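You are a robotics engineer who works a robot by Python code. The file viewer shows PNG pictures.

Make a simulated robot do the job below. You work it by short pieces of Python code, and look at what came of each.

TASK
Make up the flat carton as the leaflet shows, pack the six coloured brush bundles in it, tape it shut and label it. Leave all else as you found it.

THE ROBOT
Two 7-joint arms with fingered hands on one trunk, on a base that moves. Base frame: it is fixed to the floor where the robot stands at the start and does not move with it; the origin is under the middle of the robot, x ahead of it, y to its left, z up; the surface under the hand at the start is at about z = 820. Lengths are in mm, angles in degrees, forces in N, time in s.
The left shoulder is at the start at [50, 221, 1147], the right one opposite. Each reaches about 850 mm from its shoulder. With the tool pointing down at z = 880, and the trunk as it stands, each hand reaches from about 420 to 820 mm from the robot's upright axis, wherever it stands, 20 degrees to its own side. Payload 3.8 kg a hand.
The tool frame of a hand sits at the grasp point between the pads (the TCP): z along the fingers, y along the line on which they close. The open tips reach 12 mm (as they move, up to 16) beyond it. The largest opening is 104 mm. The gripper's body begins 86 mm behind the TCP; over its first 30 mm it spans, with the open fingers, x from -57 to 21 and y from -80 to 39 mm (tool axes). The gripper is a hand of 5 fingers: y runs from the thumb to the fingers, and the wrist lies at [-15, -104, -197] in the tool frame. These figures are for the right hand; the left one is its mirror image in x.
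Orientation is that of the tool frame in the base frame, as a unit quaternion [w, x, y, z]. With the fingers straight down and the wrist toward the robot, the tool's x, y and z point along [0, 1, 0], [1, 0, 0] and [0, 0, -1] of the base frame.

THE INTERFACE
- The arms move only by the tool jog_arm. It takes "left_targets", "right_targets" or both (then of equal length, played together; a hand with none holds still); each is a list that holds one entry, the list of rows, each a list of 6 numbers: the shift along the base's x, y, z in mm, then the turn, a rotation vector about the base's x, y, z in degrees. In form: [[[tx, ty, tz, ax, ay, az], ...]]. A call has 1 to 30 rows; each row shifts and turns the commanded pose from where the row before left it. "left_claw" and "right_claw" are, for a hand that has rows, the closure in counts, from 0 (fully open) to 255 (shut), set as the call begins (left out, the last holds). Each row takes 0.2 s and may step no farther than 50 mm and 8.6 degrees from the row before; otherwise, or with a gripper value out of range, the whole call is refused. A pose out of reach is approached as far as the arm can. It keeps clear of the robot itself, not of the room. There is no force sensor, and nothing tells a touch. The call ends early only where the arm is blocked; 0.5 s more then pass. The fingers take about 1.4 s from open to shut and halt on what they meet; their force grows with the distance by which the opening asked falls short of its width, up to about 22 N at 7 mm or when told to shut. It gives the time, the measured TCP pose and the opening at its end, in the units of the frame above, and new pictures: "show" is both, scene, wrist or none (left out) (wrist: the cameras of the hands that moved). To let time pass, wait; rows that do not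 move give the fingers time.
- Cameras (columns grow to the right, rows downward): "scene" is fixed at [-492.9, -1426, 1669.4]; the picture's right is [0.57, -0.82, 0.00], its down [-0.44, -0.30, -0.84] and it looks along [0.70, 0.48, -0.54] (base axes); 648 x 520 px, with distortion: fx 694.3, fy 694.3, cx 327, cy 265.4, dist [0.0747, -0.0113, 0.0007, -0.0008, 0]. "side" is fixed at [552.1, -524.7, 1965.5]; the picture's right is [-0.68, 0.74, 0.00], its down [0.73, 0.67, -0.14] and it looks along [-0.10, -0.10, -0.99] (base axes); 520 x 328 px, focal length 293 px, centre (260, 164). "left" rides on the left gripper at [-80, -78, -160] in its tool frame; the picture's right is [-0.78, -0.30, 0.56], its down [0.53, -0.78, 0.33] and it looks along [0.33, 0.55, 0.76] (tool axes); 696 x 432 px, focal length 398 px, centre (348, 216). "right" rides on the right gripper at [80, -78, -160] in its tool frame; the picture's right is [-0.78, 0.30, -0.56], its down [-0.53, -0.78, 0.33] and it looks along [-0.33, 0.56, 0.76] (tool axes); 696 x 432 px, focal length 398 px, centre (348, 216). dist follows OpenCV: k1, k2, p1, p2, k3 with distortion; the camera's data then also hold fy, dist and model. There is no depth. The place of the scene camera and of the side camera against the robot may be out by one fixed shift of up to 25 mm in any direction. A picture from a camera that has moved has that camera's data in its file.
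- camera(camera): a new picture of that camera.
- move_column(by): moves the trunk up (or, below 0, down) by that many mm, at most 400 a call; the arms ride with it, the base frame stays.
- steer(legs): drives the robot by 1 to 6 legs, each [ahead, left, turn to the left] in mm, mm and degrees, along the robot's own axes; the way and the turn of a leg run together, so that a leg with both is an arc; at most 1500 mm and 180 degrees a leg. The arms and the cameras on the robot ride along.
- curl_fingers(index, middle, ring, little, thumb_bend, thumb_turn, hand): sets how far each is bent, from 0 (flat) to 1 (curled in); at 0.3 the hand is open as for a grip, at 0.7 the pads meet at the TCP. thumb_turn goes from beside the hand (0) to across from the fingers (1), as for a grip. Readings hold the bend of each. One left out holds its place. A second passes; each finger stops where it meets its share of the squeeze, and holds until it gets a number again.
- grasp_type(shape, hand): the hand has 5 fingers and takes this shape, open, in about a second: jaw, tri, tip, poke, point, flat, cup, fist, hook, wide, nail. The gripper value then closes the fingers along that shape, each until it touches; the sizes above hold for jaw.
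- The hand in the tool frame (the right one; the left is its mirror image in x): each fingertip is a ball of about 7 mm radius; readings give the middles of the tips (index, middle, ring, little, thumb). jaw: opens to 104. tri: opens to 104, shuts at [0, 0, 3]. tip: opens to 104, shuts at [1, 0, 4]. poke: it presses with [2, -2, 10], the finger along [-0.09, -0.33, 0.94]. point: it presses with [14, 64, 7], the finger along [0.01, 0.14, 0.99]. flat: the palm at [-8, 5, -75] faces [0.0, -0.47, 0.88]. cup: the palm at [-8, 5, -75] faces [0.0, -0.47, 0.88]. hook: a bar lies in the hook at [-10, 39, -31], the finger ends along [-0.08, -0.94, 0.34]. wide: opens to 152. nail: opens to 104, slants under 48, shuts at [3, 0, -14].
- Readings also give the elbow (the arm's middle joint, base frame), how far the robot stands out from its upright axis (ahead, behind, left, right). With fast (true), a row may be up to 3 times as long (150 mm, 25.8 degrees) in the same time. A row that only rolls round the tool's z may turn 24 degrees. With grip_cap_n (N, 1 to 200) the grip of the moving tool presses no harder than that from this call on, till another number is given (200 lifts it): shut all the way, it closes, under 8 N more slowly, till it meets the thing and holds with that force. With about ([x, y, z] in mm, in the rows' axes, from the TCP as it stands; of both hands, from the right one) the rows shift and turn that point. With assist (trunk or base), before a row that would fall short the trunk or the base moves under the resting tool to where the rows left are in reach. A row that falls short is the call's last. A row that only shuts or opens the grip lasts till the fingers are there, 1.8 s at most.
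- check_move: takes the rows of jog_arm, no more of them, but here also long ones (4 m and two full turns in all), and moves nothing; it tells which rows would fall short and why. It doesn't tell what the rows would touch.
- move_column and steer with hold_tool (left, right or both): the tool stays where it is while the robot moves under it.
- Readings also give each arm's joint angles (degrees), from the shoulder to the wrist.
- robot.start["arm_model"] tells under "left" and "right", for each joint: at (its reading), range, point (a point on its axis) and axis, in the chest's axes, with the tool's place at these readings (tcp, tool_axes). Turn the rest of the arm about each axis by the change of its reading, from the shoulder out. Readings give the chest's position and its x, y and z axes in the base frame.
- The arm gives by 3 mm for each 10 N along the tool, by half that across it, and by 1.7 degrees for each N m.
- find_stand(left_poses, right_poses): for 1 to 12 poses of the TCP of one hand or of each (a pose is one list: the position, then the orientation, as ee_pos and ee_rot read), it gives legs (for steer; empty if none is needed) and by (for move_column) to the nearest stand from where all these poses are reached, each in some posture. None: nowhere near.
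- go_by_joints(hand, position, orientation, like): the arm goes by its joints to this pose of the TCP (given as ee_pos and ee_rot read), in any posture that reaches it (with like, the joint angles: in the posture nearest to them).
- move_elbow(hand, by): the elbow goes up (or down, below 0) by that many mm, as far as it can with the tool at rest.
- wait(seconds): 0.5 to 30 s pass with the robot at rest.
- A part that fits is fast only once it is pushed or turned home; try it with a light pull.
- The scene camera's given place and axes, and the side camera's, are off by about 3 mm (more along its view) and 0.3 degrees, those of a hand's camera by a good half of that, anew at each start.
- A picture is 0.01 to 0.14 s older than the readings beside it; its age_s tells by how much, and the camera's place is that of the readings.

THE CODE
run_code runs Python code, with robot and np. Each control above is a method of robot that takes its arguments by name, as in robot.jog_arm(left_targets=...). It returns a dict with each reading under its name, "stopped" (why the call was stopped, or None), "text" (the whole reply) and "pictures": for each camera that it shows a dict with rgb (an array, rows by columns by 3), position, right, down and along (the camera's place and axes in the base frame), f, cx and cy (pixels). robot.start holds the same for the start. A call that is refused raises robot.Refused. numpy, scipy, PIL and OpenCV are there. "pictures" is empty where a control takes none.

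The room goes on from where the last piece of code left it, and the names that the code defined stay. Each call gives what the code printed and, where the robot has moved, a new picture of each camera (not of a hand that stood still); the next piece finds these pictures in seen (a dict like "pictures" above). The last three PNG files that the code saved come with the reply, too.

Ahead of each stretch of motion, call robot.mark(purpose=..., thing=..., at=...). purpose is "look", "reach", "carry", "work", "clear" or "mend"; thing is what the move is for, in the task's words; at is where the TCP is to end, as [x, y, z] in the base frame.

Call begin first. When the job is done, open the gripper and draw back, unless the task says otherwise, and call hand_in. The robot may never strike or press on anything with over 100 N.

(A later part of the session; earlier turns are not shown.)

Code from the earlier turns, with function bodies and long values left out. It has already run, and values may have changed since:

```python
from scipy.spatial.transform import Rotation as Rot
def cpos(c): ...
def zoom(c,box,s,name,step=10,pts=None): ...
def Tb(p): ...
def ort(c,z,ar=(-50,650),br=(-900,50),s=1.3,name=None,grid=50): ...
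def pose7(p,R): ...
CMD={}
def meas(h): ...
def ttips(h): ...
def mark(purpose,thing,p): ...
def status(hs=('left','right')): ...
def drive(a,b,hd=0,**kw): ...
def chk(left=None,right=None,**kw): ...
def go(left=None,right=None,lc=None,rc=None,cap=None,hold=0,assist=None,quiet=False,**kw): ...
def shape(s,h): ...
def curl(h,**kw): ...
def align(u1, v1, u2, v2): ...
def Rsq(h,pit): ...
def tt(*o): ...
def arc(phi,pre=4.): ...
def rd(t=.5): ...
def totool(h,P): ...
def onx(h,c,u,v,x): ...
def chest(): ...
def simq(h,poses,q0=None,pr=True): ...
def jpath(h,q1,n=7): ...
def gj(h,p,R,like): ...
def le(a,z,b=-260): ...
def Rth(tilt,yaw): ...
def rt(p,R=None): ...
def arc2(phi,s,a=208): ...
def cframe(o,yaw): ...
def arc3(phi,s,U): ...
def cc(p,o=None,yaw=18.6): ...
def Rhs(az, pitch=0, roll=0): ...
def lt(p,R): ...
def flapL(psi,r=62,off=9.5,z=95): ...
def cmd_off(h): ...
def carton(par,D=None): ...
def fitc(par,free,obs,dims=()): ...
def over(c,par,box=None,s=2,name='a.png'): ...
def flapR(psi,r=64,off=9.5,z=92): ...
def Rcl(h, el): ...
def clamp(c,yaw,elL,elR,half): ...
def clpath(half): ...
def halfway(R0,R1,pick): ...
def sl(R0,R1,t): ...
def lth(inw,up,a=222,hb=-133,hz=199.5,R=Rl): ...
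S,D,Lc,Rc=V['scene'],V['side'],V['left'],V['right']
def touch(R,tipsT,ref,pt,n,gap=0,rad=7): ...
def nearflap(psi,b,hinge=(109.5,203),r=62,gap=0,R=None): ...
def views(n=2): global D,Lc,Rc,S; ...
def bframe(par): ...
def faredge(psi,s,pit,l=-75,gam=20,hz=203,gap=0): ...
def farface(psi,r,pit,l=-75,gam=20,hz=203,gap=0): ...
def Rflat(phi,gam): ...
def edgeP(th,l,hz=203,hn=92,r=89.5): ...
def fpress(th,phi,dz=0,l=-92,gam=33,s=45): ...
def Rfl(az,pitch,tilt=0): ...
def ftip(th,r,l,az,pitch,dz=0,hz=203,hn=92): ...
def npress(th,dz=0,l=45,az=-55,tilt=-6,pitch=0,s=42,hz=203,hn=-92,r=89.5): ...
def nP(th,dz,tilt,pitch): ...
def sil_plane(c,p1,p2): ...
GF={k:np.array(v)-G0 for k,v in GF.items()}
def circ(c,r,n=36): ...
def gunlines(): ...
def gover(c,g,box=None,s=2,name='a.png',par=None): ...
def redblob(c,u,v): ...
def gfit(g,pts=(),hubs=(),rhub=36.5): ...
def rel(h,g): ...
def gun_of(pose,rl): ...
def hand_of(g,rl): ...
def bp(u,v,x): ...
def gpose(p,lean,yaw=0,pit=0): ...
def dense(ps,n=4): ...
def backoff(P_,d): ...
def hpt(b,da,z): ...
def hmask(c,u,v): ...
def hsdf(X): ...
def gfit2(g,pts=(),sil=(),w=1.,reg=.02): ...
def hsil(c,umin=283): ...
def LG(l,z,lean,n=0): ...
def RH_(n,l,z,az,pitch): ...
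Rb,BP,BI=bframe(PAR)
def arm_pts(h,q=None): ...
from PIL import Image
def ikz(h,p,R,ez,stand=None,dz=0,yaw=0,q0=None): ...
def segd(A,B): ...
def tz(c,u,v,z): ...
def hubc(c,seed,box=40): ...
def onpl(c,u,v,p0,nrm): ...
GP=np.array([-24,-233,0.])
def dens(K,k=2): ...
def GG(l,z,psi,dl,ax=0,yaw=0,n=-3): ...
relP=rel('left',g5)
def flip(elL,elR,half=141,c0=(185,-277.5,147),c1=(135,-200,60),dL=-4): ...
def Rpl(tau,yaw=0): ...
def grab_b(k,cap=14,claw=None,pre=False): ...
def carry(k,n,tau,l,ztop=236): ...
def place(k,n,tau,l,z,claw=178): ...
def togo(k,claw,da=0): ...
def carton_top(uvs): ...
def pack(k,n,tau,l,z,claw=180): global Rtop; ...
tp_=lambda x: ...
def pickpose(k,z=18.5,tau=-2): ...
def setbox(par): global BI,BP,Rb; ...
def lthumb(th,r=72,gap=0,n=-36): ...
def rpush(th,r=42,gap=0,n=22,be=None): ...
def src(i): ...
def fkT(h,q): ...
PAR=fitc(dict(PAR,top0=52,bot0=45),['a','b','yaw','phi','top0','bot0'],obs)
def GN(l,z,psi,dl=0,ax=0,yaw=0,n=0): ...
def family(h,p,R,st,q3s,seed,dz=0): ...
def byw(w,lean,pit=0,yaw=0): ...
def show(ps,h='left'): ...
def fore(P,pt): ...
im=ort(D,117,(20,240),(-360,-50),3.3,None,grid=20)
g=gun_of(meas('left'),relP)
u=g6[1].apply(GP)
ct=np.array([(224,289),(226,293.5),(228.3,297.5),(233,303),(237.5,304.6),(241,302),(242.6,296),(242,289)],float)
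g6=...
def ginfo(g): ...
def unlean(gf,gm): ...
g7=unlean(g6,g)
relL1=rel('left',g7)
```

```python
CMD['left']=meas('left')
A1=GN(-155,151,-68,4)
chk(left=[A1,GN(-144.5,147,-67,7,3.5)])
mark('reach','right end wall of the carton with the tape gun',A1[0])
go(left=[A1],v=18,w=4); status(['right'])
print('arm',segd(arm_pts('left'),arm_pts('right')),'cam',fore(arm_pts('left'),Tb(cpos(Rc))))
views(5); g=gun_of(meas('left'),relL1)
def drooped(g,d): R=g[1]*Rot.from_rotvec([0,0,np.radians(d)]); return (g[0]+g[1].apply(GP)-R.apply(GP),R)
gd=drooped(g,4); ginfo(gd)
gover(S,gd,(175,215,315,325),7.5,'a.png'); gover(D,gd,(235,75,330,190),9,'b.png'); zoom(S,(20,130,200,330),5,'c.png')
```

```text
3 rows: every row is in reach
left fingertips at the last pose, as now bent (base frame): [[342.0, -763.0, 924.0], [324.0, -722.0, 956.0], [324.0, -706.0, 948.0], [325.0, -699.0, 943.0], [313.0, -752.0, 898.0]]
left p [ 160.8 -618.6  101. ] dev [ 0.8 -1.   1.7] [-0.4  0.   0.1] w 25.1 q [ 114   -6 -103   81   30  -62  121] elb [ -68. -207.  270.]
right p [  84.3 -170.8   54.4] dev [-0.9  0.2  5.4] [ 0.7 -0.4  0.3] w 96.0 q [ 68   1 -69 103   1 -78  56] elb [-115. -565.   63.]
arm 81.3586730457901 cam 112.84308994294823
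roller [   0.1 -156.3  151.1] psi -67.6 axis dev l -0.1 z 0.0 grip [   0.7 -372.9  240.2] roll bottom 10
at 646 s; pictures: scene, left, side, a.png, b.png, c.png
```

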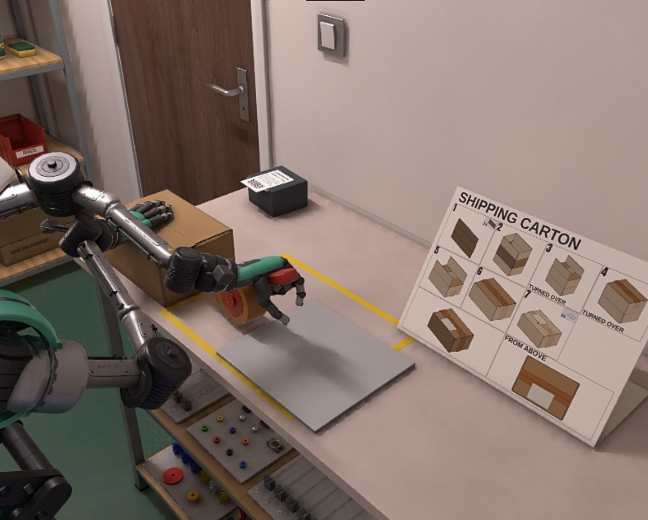

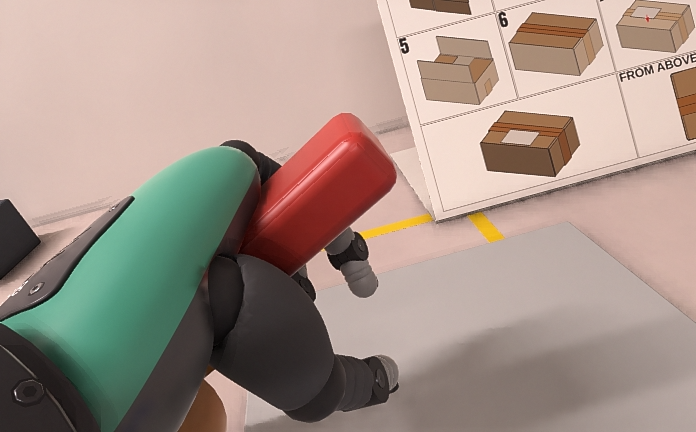

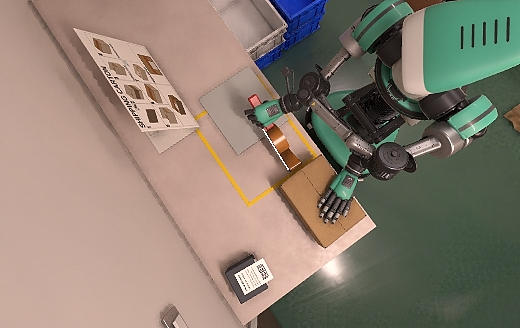

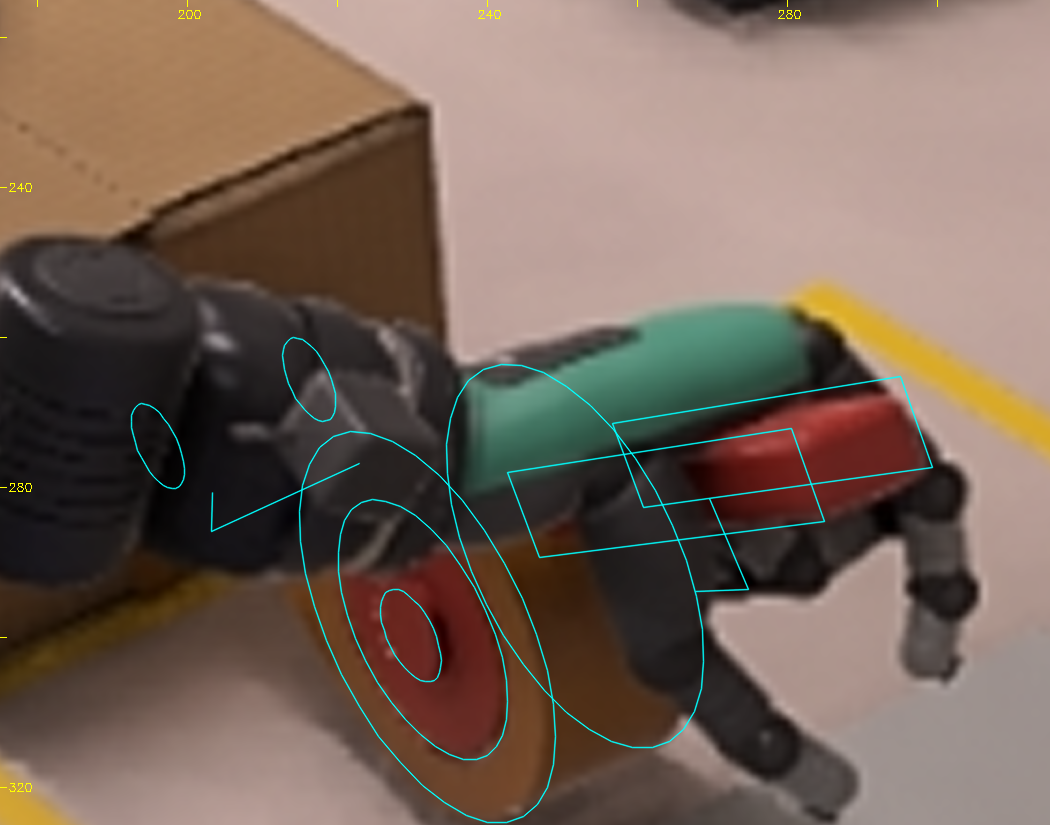

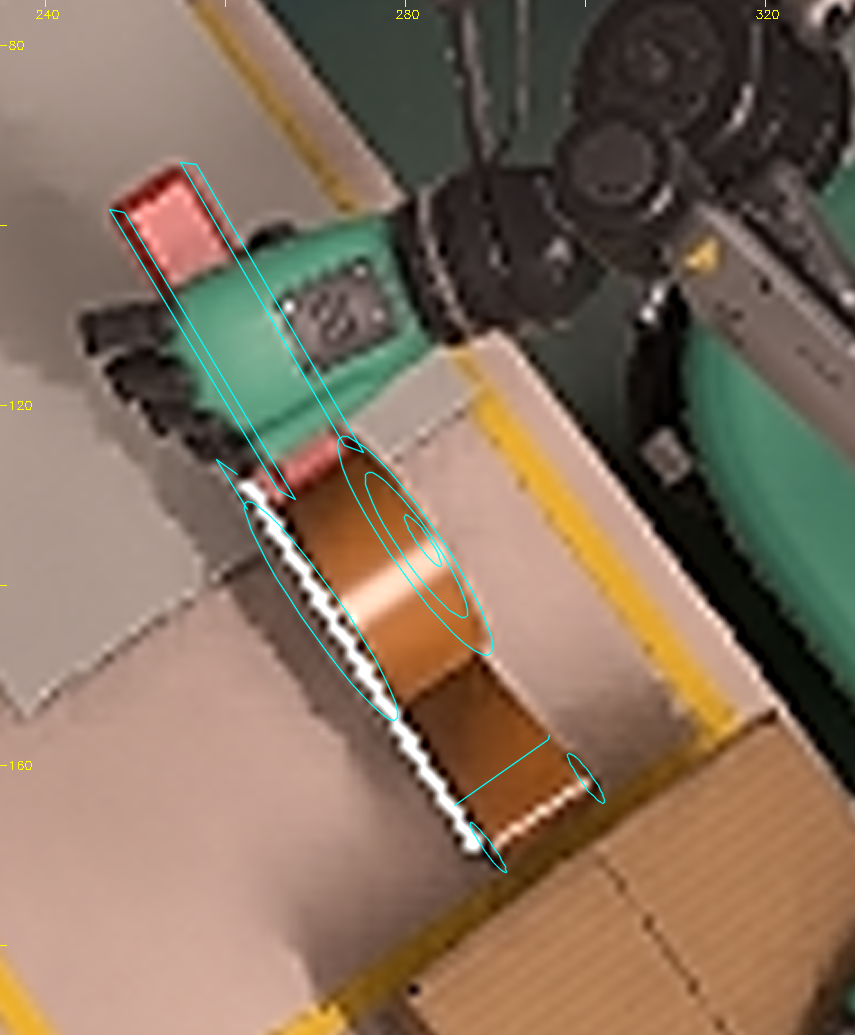

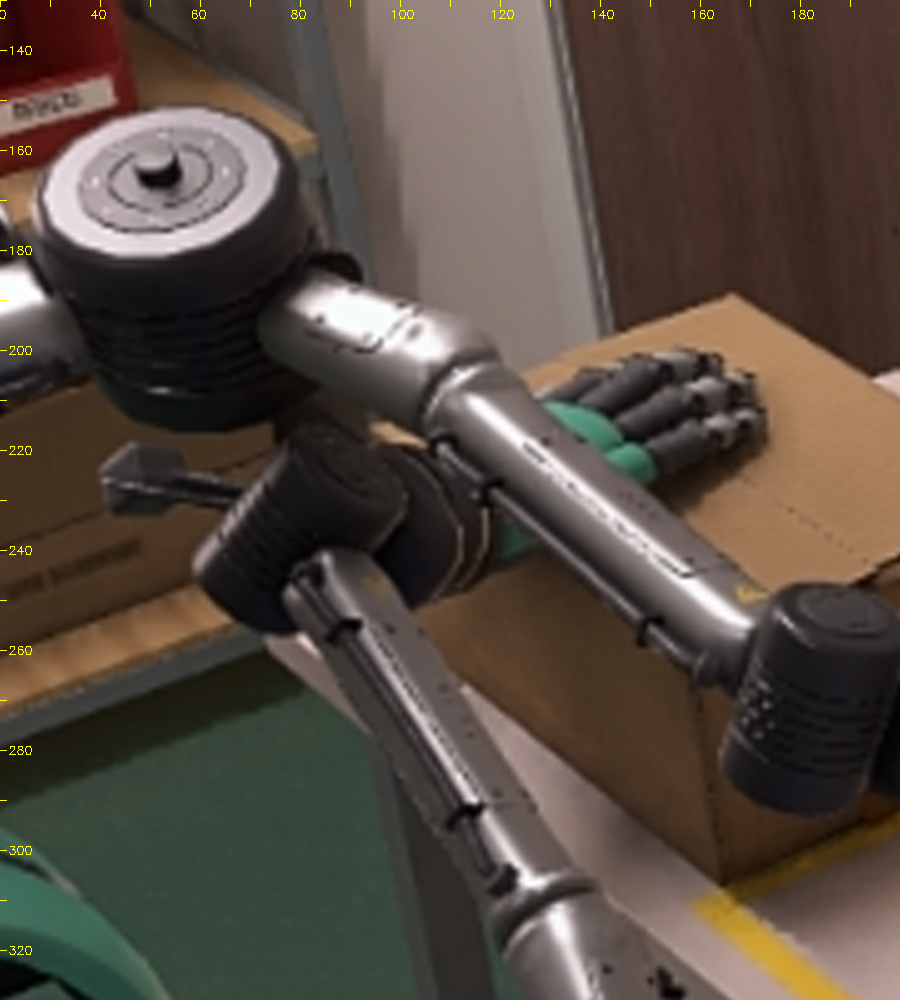

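```python
K0=[(-145.5,150,-68,4,0),(-144.5,147,-67,7,3.5)]
mark('work','tape on the top seam',GN(-145,186,-62,8,2)[0])
go(left=[GN(*k) for k in K0],v=7,w=4); status(['right'])
views(4); g=gun_of(meas('left'),relL1); gd=drooped(g,7); ginfo(gd); S1,D1=S,D
gover(S,gd,(175,215,315,325),6,'c.png')
go(left=[GN(-145,186,-62,8,2.5)],v=9,w=3); status(['right'])
views(5); g=gun_of(meas('left'),relL1); gd=drooped(g,8); ginfo(gd)
gover(S,gd,(165,205,305,325),7.5,'a.png'); gover(D,gd,(235,75,330,190),9,'b.png',PAR)
```

```text
left p [ 159.7 -602.7   98.6] dev [-0.3 -2.2  2.2] [-0.4 -0.2  0.3] w 27.6 q [111  -2 -99  85  27 -66 116] elb [ -64. -186.  252.]
right p [  84.4 -171.    54.9] dev [-0.8  0.   5.9] [ 0.4 -0.7 -0. ] w 96.0 q [ 69   1 -69 103   1 -78  56] elb [-112. -568.   64.]
roller [  -1.5 -143.9  146. ] psi -66.6 axis dev l -0.3 z -0.2 grip [  -0.7 -358.8  239. ] roll bottom 7
left p [ 160.9 -598.8  157.6] dev [ 0.9 -1.8  0.8] [-0.6  0.1 -0. ] w 29.5 q [115   1 -94  87  31 -66 115] elb [ -67. -170.  270.]
right p [  84.4 -170.8   54.8] dev [-0.8  0.2  5.8] [ 0.5 -0.5  0.2] w 0.1 q [ 69   1 -69 103   1 -78  56] elb [-113. -564.   61.]
roller [   0.9 -145.2  183.3] psi -61.4 axis dev l 0.0 z 0.1 grip [   1.1 -350.9  295.4] roll bottom 55
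at 649 s; pictures: scene, right, left, side, c.png, a.png, b.png
```

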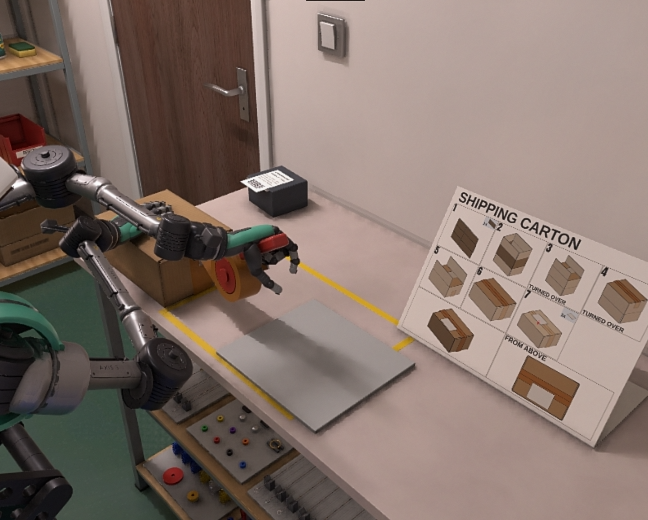

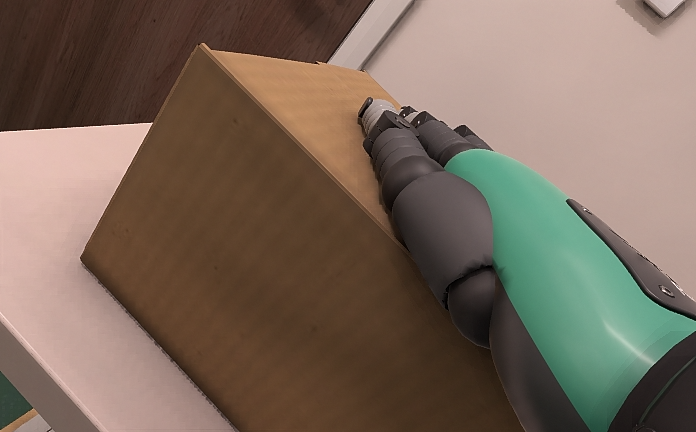

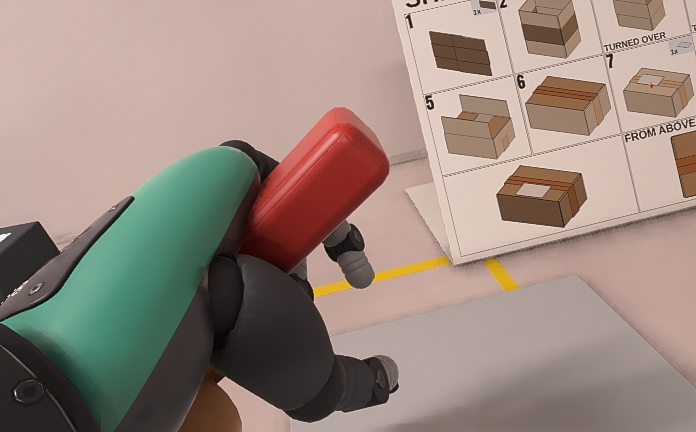

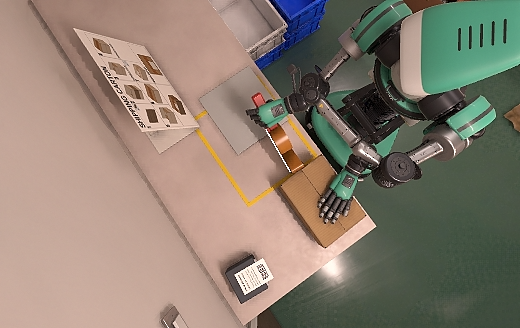

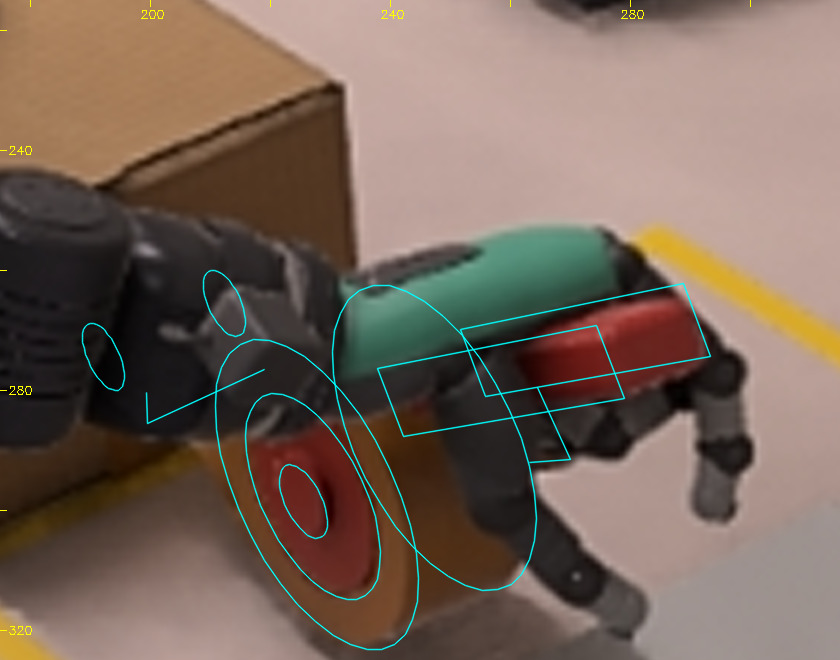

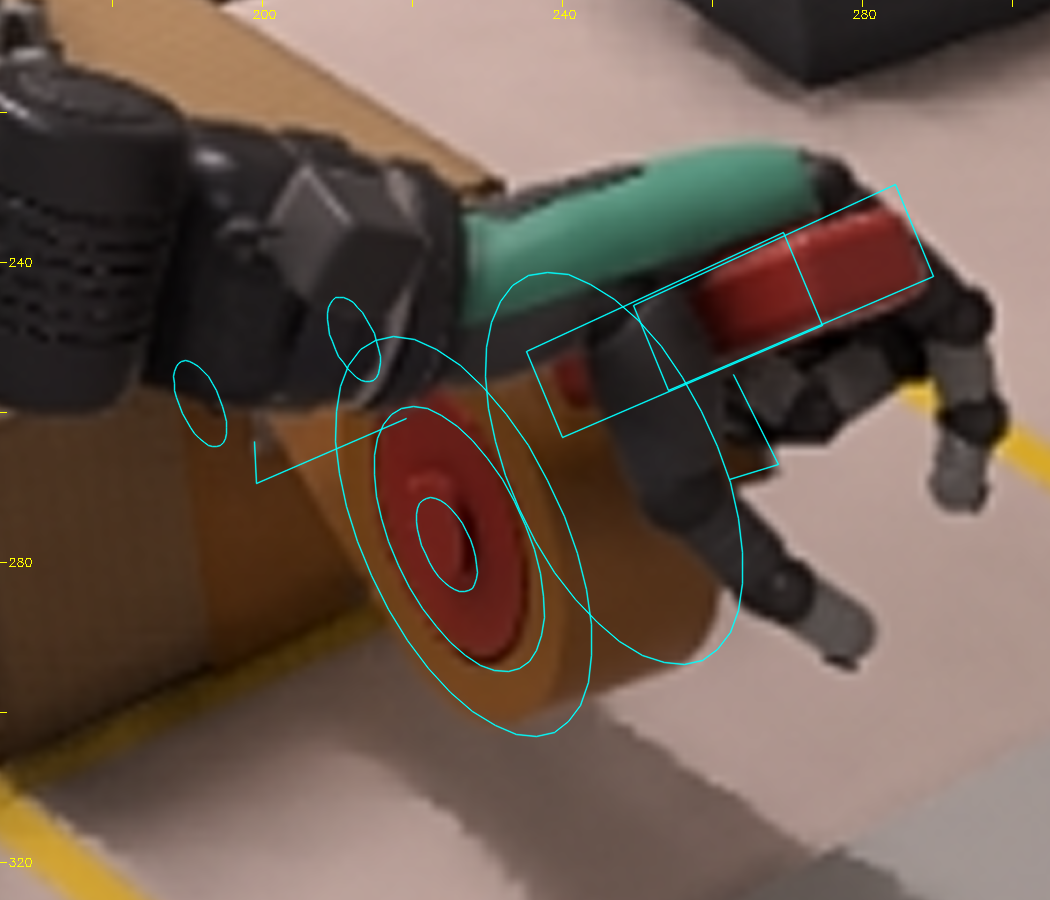

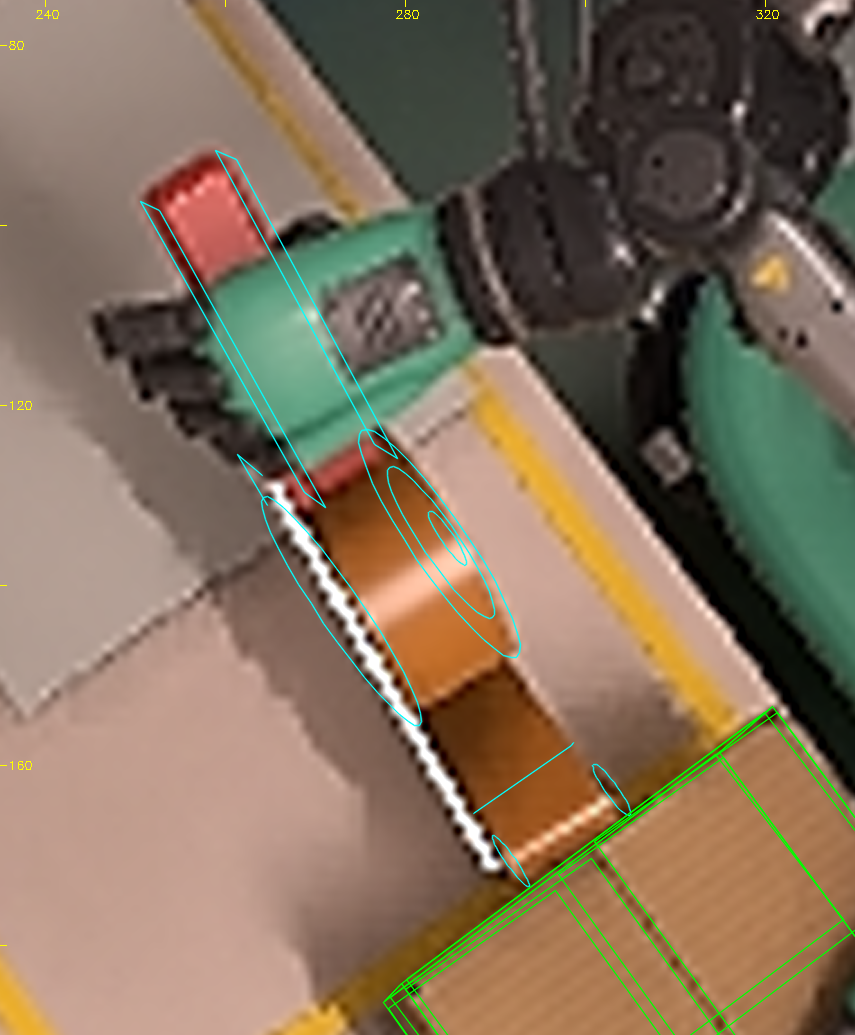

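```python
views(8)
im=zoom(S,(175,245,250,310),13,None).astype(float); Image.fromarray(np.clip((im-20)*2.2,0,255).astype(np.uint8)).save('a.png')
Image.fromarray(ort(D,117,(20,240),(-400,-50),3,None,grid=20)).save('b.png')
zoom(D,(275,145,325,190),20,'c.png')
```

```text
at 649 s; pictures: a.png, b.png, c.png
```

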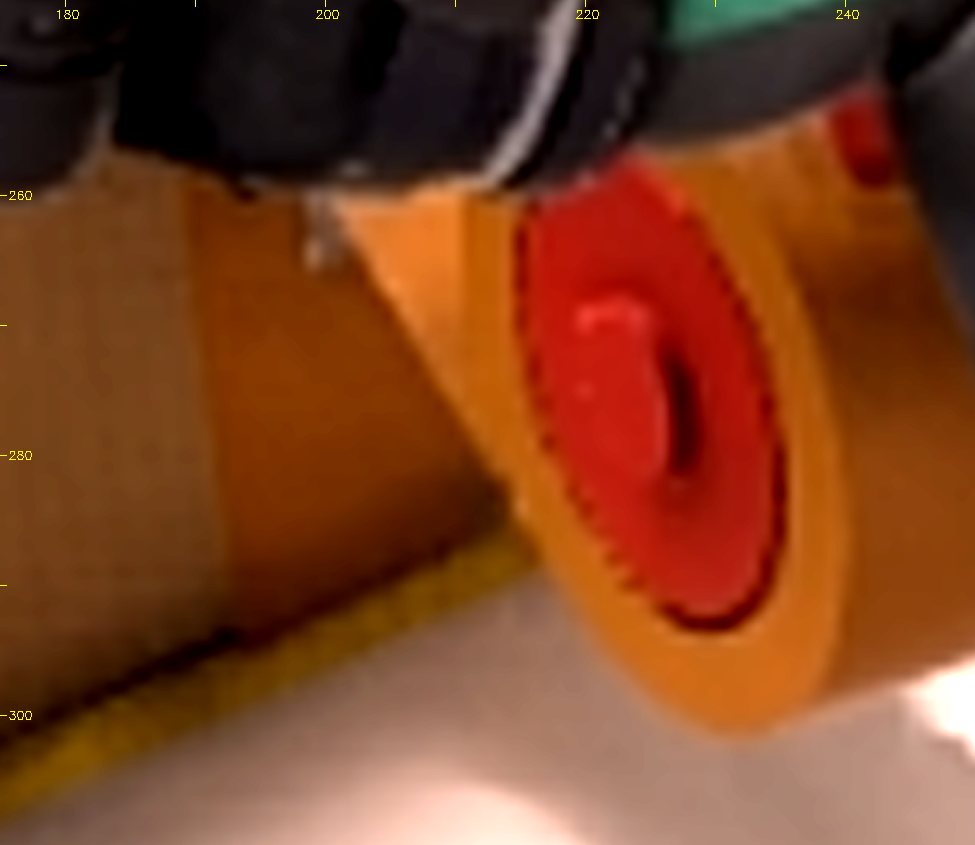

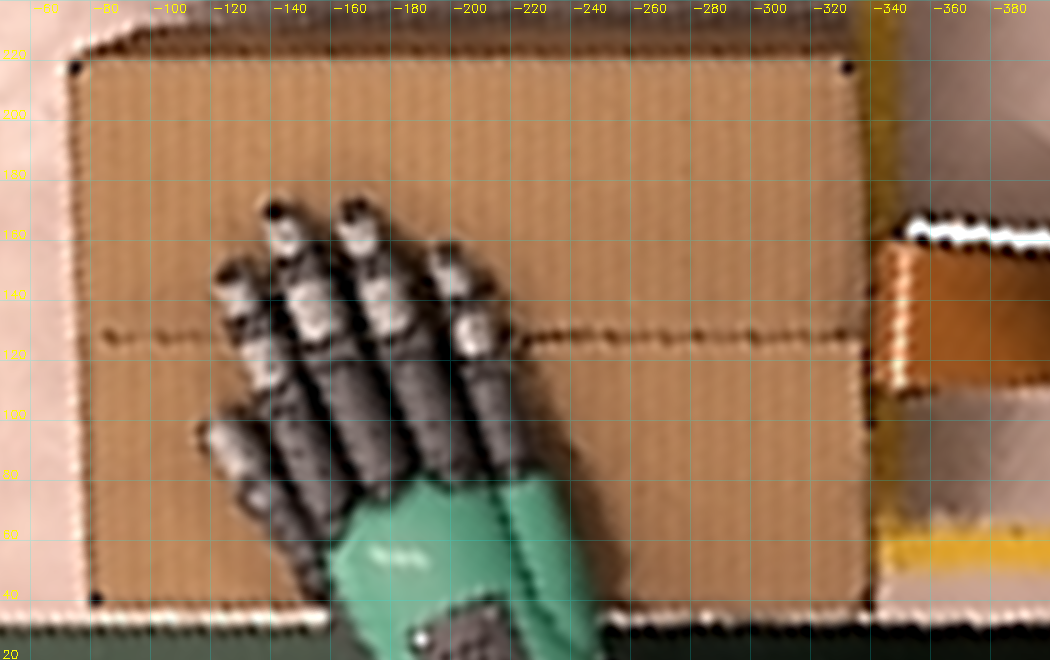

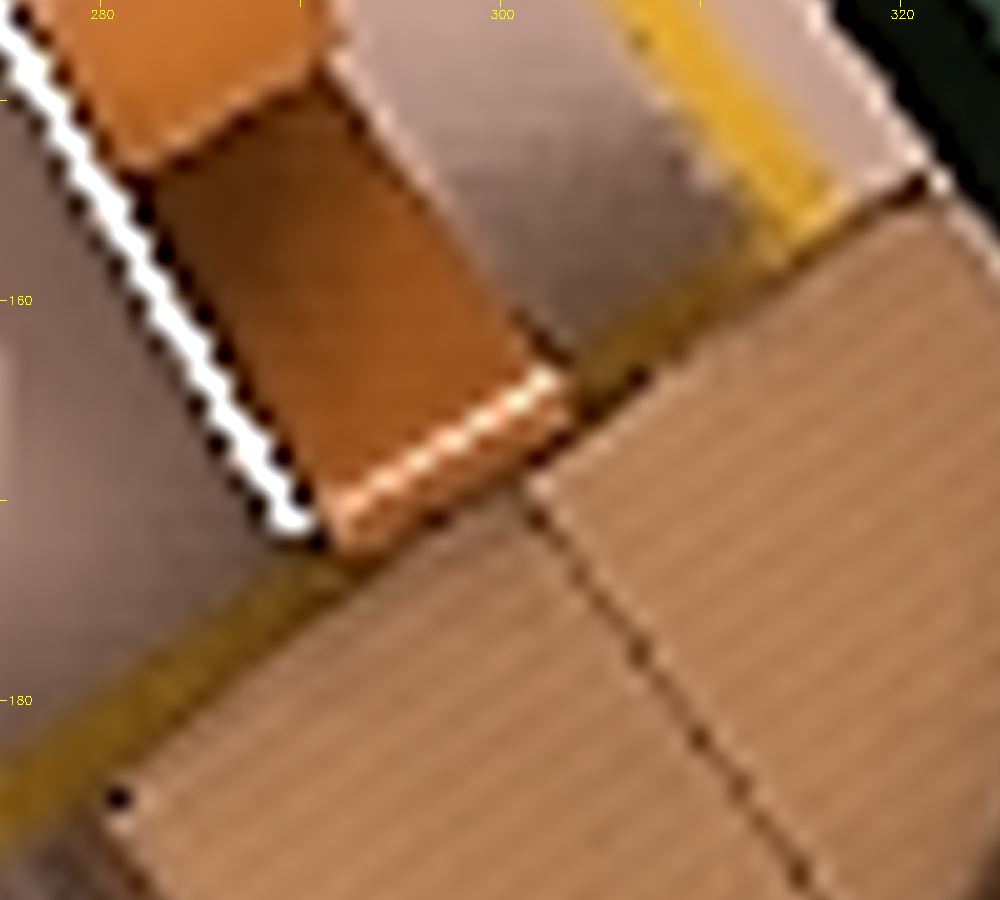

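```python
ct=np.array([(214.6,263),(215.3,271),(217.5,279.5),(221,287),(225.5,292),(230,293.5),(234,290),(235.3,282),(234,274),(231,266),(227,260)],float)
g8=gfit(gd,pts=[('roller',D,302.5,163.5),('roller2',D,291.2,171.0),('hend',D,254.8,95.2),('hend',S,280.5,240.0),('knob',S,221.8,275.2),('btop',S,199.3,265.5)],hubs=[(S,ct)],rhub=35.4)
ginfo(g); ginfo(g8); g9=unlean(g8,g); print(BI(g9[0])-BI(g[0]))
gover(S,g8,(165,205,305,325),7.5,'a.png')
```

```text
rms 0.83
roller [   1.  -131.6  213.1] psi -69.4 axis dev l 0.0 z 0.1 grip [   1.1 -350.9  295.4] roll bottom 68
roller [   4.8 -144.2  188.6] psi -62.9 axis dev l 2.9 z 4.8 grip [   3.2 -352.7  295.3] roll bottom 57
droop -6.509133293812478
[ 6.5 -1.9 -0.2]
at 649 s; pictures: a.png
```

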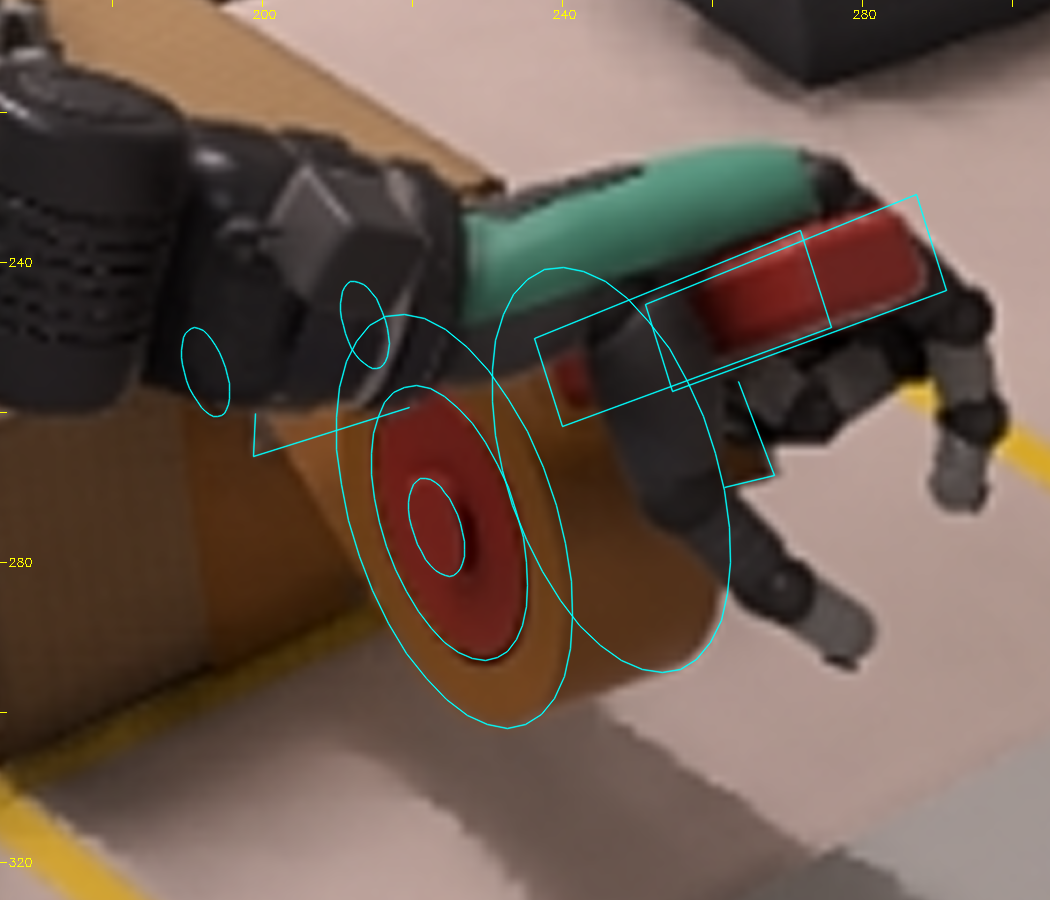

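```python
relA=relL1; r9=rel('left',g9)
def mixrel(a,b,t):
    R=sl(a[1],b[1],t); gp=(a[0]+a[1].apply(GP))*(1-t)+(b[0]+b[1].apply(GP))*t
    return (gp-R.apply(GP),R)
relB=mixrel(relA,r9,.8)
K=np.array([(-144.5,190,-60,6.6,1.5,0,0),(-144.4,197,-45,6.8,1,0,0),(-144.3,203,-25,7,.8,0,0),(-143.2,208.5,-5,7,.5,0,0),(-140,213,16,6.5,.5,0,0),(-135,215.3,27,6,.5,0,0),(-120,216.3,28,5.3,0,0,0),(-105,216.5,28,5.3,0,0,0)])
KD=dens(K,3); path=[]
for i,k in enumerate(KD):
    relL1=mixrel(relA,relB,min(1,(i+1)/7)); path.append(GN(*k))
relL1=relB
chk(left=path,v=26,w=5)
mark('work','tape on the top seam',path[-1][0])
go(left=path,v=26,w=5); status(['right'])
views(5); g=gun_of(meas('left'),relL1); gd=drooped(g,5.3); ginfo(gd)
gover(S,gd,(120,110,280,310),5.2,'a.png'); gover(D,gd,(260,135,380,260),8,'b.png')
```

```text
21 rows: every row is in reach
left fingertips at the last pose, as now bent (base frame): [[426.0, -409.0, 1200.0], [398.0, -379.0, 1161.0], [392.0, -386.0, 1150.0], [390.0, -393.0, 1142.0], [387.0, -430.0, 1202.0]]
left p [ 162.1 -249.   378.4] dev [-1.1  0.1  2.2] [-0.  -0.   0.2] w 29.5 q [ 51  30 -17 126   9 -42 147] elb [-178.   -9.   34.]
right p [  84.6 -171.3   54.2] dev [-0.6 -0.3  5.2] [ 0.4 -0.4  0.2] w 0.1 q [ 68   1 -69 103   1 -78  56] elb [-116. -568.   64.]
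roller [  -0.8 -105.2  218.7] psi 28.0 axis dev l -0.2 z -0.0 grip [ -1.3   4.9 425.5] roll bottom 196
at 654 s; pictures: scene, left, side, a.png, b.png
```

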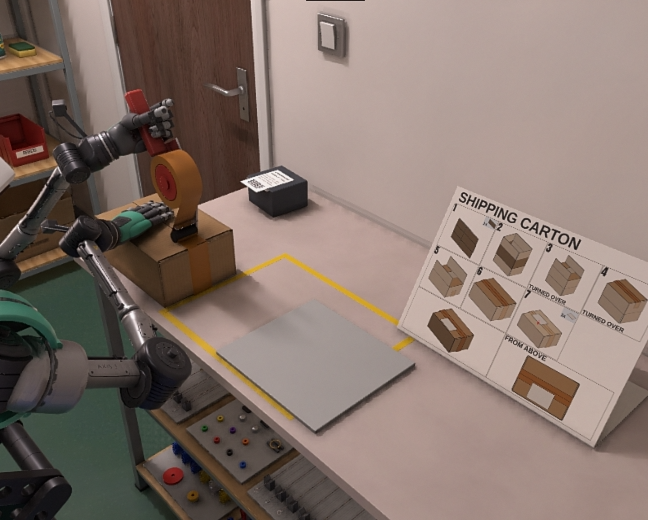

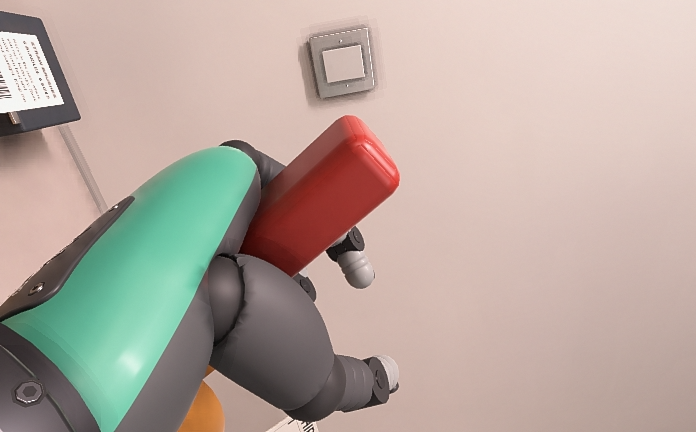

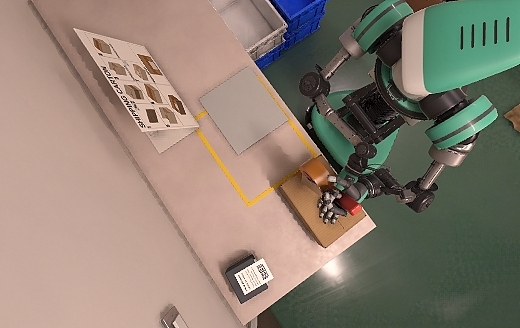

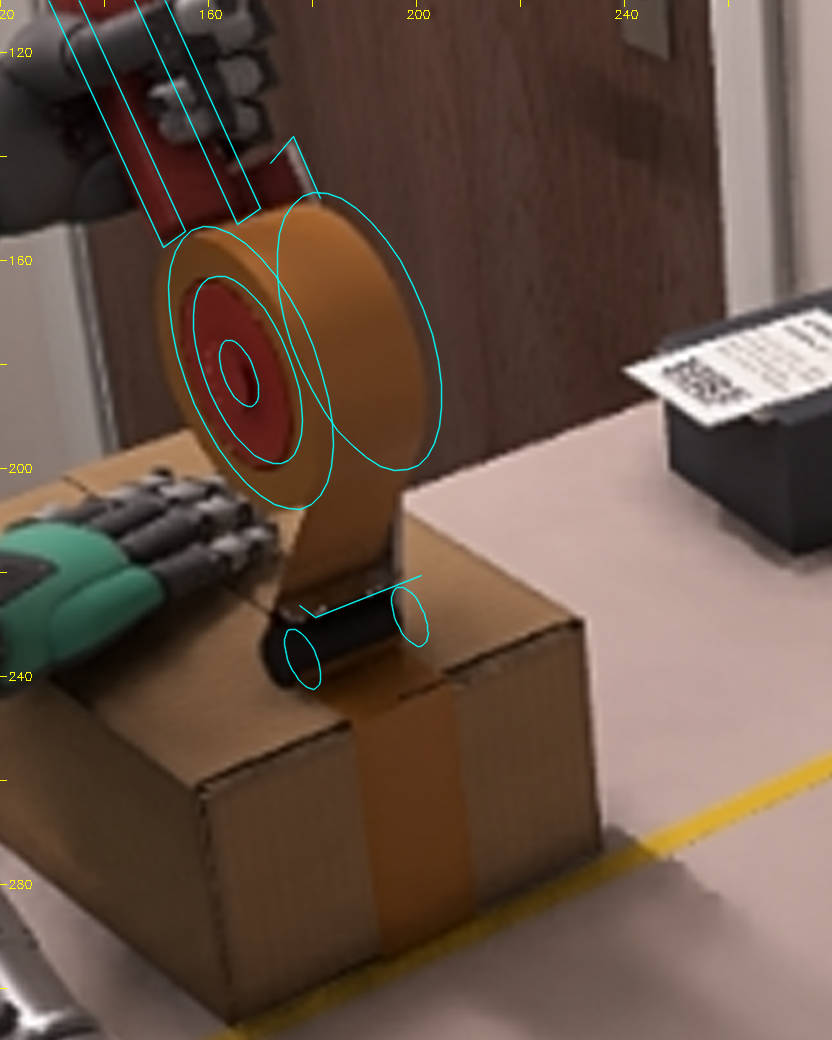

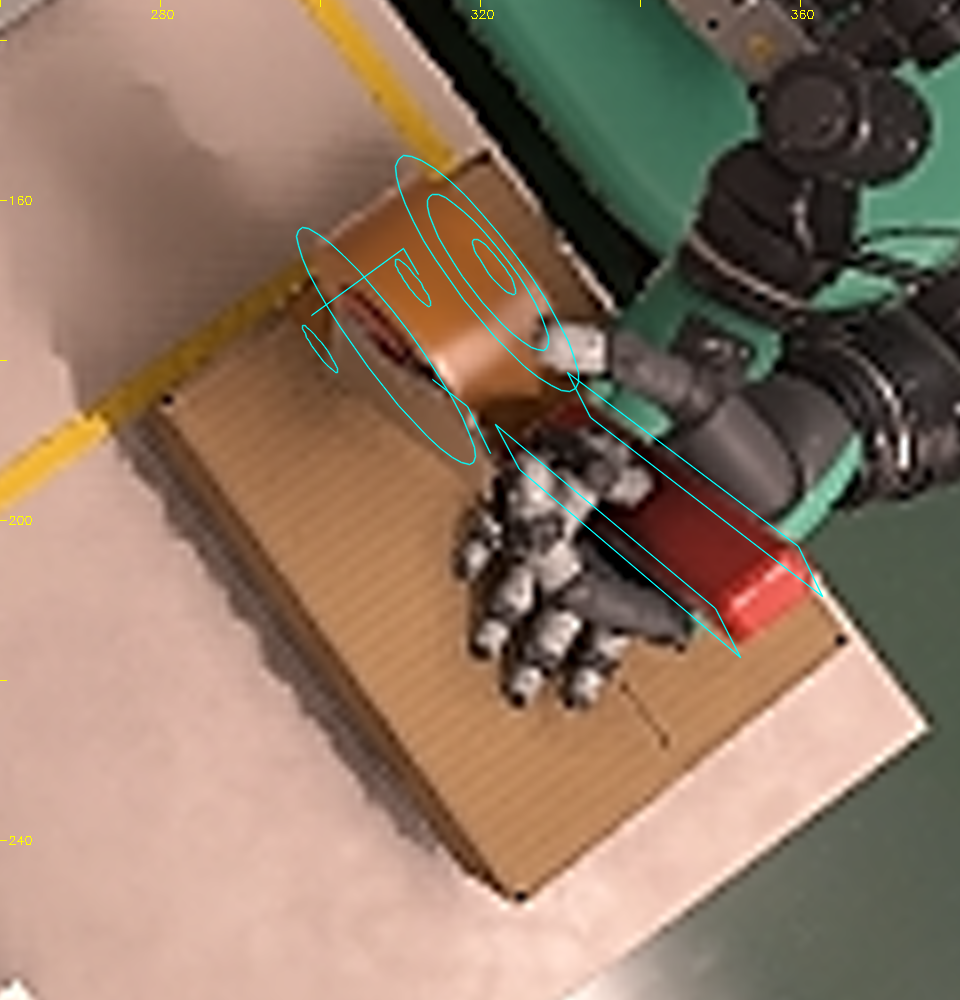

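```python
views(8)
zoom(S,(140,130,225,262),8,'a.png')
for uv in[(187.5,248.5),(206.5,240.5),(180,243.5),(199,236)]: print(uv,BI(tz(S,*uv,117)).round(1))
for uv in[(158.5,261),(232,230),(132,201.5),(170,227)]: print('ref',uv,BI(tz(S,*uv,117)).round(1))
```

```text
(187.5, 248.5) [ -25.  -135.3  204. ]
(206.5, 240.5) [  21.5 -134.5  204. ]
(180, 243.5) [ -25.2 -108.2  204. ]
(199, 236) [  20.7 -108.6  204. ]
ref (158.5, 261) [ -93.1 -137.5  204. ]
ref (232, 230) [  86.4 -134.3  204. ]
ref (132, 201.5) [ -1.9 123.9 204. ]
ref (170, 227) [ -2.9 -35.1 204. ]
at 654 s; pictures: a.png
```

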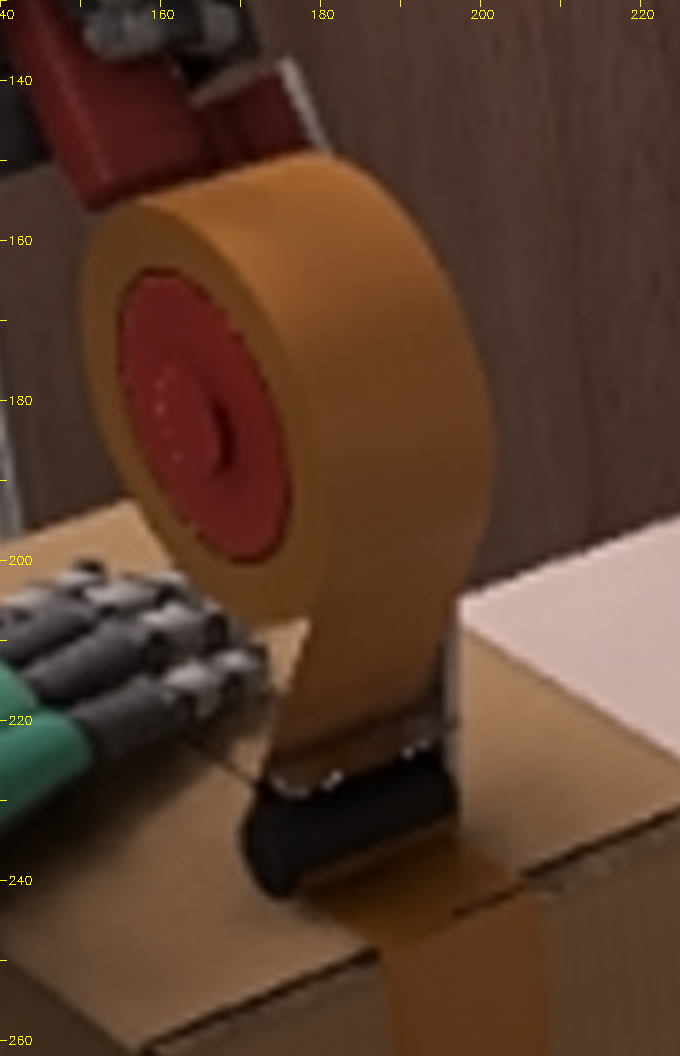

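```python
ct=np.array([(160,163.5),(155.5,167),(154.5,174),(156,183),(160,192),(165.5,198.5),(171,200.2),(175,197),(176,190),(174.5,181),(170.5,172),(165.5,166)],float)
g10=gfit(gd,pts=[('roller',S,173.3,236),('roller2',S,194.5,228.7),('hend',D,355.7,209.3),('knob',S,163,182.5),('plate',S,175.7,138)],hubs=[(S,ct)],rhub=35.4)
ginfo(g); ginfo(g10); g11=unlean(g10,g); print(BI(g11[0])-BI(g[0]))
gover(S,g10,(120,110,240,260),6,'a.png')
print(BI(ttips('right')).round())
```

```text
rms 1.05
roller [ -0.9 -85.6 209.5] psi 22.7 axis dev l -0.2 z -0.0 grip [ -1.3   4.9 425.5] roll bottom 188
roller [ -5.7 -92.4 214.8] psi 24.7 axis dev l -1.3 z 1.4 grip [ -2.6   5.5 427.5] roll bottom 193
droop -1.9412445418594422
[-5.1  0.5  2.1]
[[ 19.  78. 208.]
 [ 39.  63. 208.]
 [ 39.  38. 208.]
 [ 26.   7. 209.]
 [-32.  80. 210.]]
at 654 s; pictures: a.png
```

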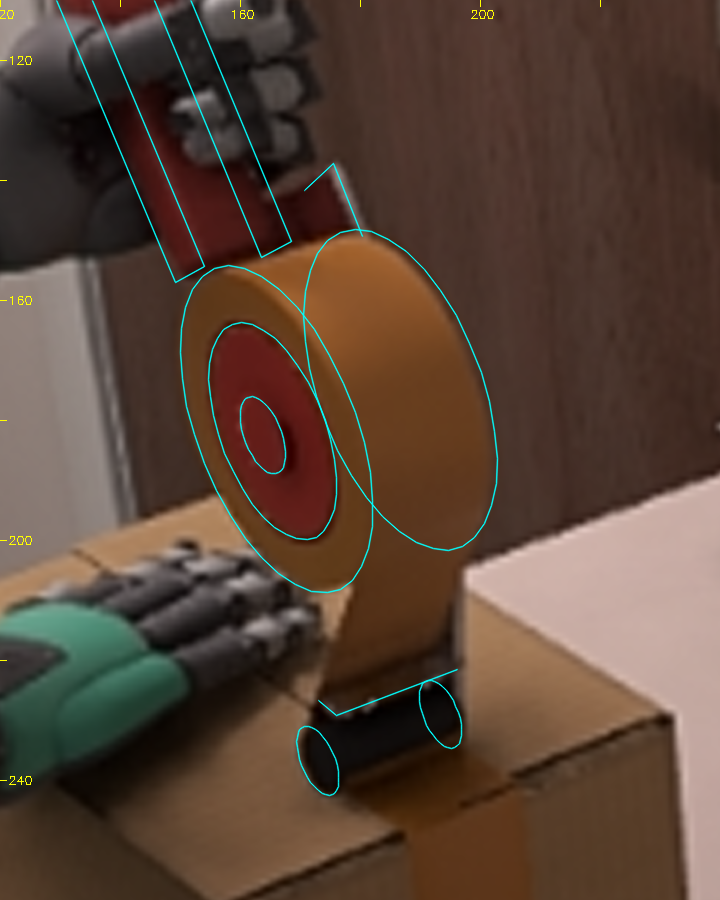

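```python
relC=rel('left',g11); relA=relL1
KD=dens(np.array([(-92.4,213,24.7,1.9,0,0,-5),(-72,213.3,22,2,0,0,-3),(-50,213.5,19,2,0,0,-2)]),2)[1:]
relL1=relC; pathL=[GN(*k) for k in KD]
print('first step',pathL[0][0]-CMD['left'][0],np.degrees((pathL[0][1]*CMD['left'][1].inv()).as_rotvec()))
pc_,Rc0=CMD['right']; sh=Rb.apply([-90,-12,0])
pathR=[(pc_+[0,0,17],Rc0),(pc_+sh+[0,0,17],Rc0),(pc_+sh+[0,0,-1],Rc0)]
chk(left=pathL+[pathL[-1]]*3,right=[CMD['right']]*len(pathL)+pathR,v=20,w=4)
mark('work','tape on the top seam',pathL[-1][0])
go(left=pathL,v=20,w=4)
mark('work','carton',pathR[-1][0])
go(right=pathR,v=30,blend=.4)
status(); print(np.round(BI(ttips('right'))))
views(5); g=gun_of(meas('left'),relL1); gd=drooped(g,2); ginfo(gd)
gover(S,gd,(90,100,250,300),5.2,'a.png'); gover(Rc,gd,None,1.6,'b.png',PAR)
```

```text
first step [-4.5  3.6  2.6] [ 1.3 -1.4 -1.1]
9 rows: every row is in reach
left fingertips at the last pose, as now bent (base frame): [[427.0, -392.0, 1206.0], [402.0, -358.0, 1171.0], [396.0, -365.0, 1156.0], [395.0, -370.0, 1149.0], [388.0, -413.0, 1204.0]]
right fingertips at the last pose, as now bent (base frame): [[344.0, -287.0, 928.0], [360.0, -306.0, 927.0], [355.0, -330.0, 927.0], [336.0, -358.0, 930.0], [296.0, -274.0, 930.0]]
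left p [ 161.  -232.8  384. ] dev [ 0.4 -0.3  2.3] [-0.  -0.1  0.1] w 29.5 q [ 53  38 -16 125  18 -38 144] elb [-186.   30.   61.]
right p [  -4.5 -180.6   50.9] dev [0.3 2.4 2.9] [ 0.1 -0.6 -0.2] w 0.1 q [ 64   2 -75 118  -6 -91  60] elb [-130. -570.   40.]
left p [ 161.7 -232.8  384.5] dev [ 1.1 -0.2  2.8] [-0.  0.  0.] w 29.5 q [ 53  38 -16 125  18 -38 144] elb [-186.   30.   61.]
right p [  -4.5 -180.6   50.9] dev [0.3 2.4 2.9] [ 0.1 -0.6 -0.2] w 0.1 q [ 64   2 -75 118  -6 -91  60] elb [-130. -570.   40.]
[[ -69.   68.  208.]
 [ -49.   51.  208.]
 [ -49.   28.  207.]
 [ -64.   -3.  207.]
 [-123.   75.  206.]]
roller [ -1.1 -50.3 216.3] psi 19.0 axis dev l -0.0 z 0.0 grip [ -1.   26.1 437.8] roll bottom 195
at 657 s; pictures: scene, right, left, side, a.png, b.png
```

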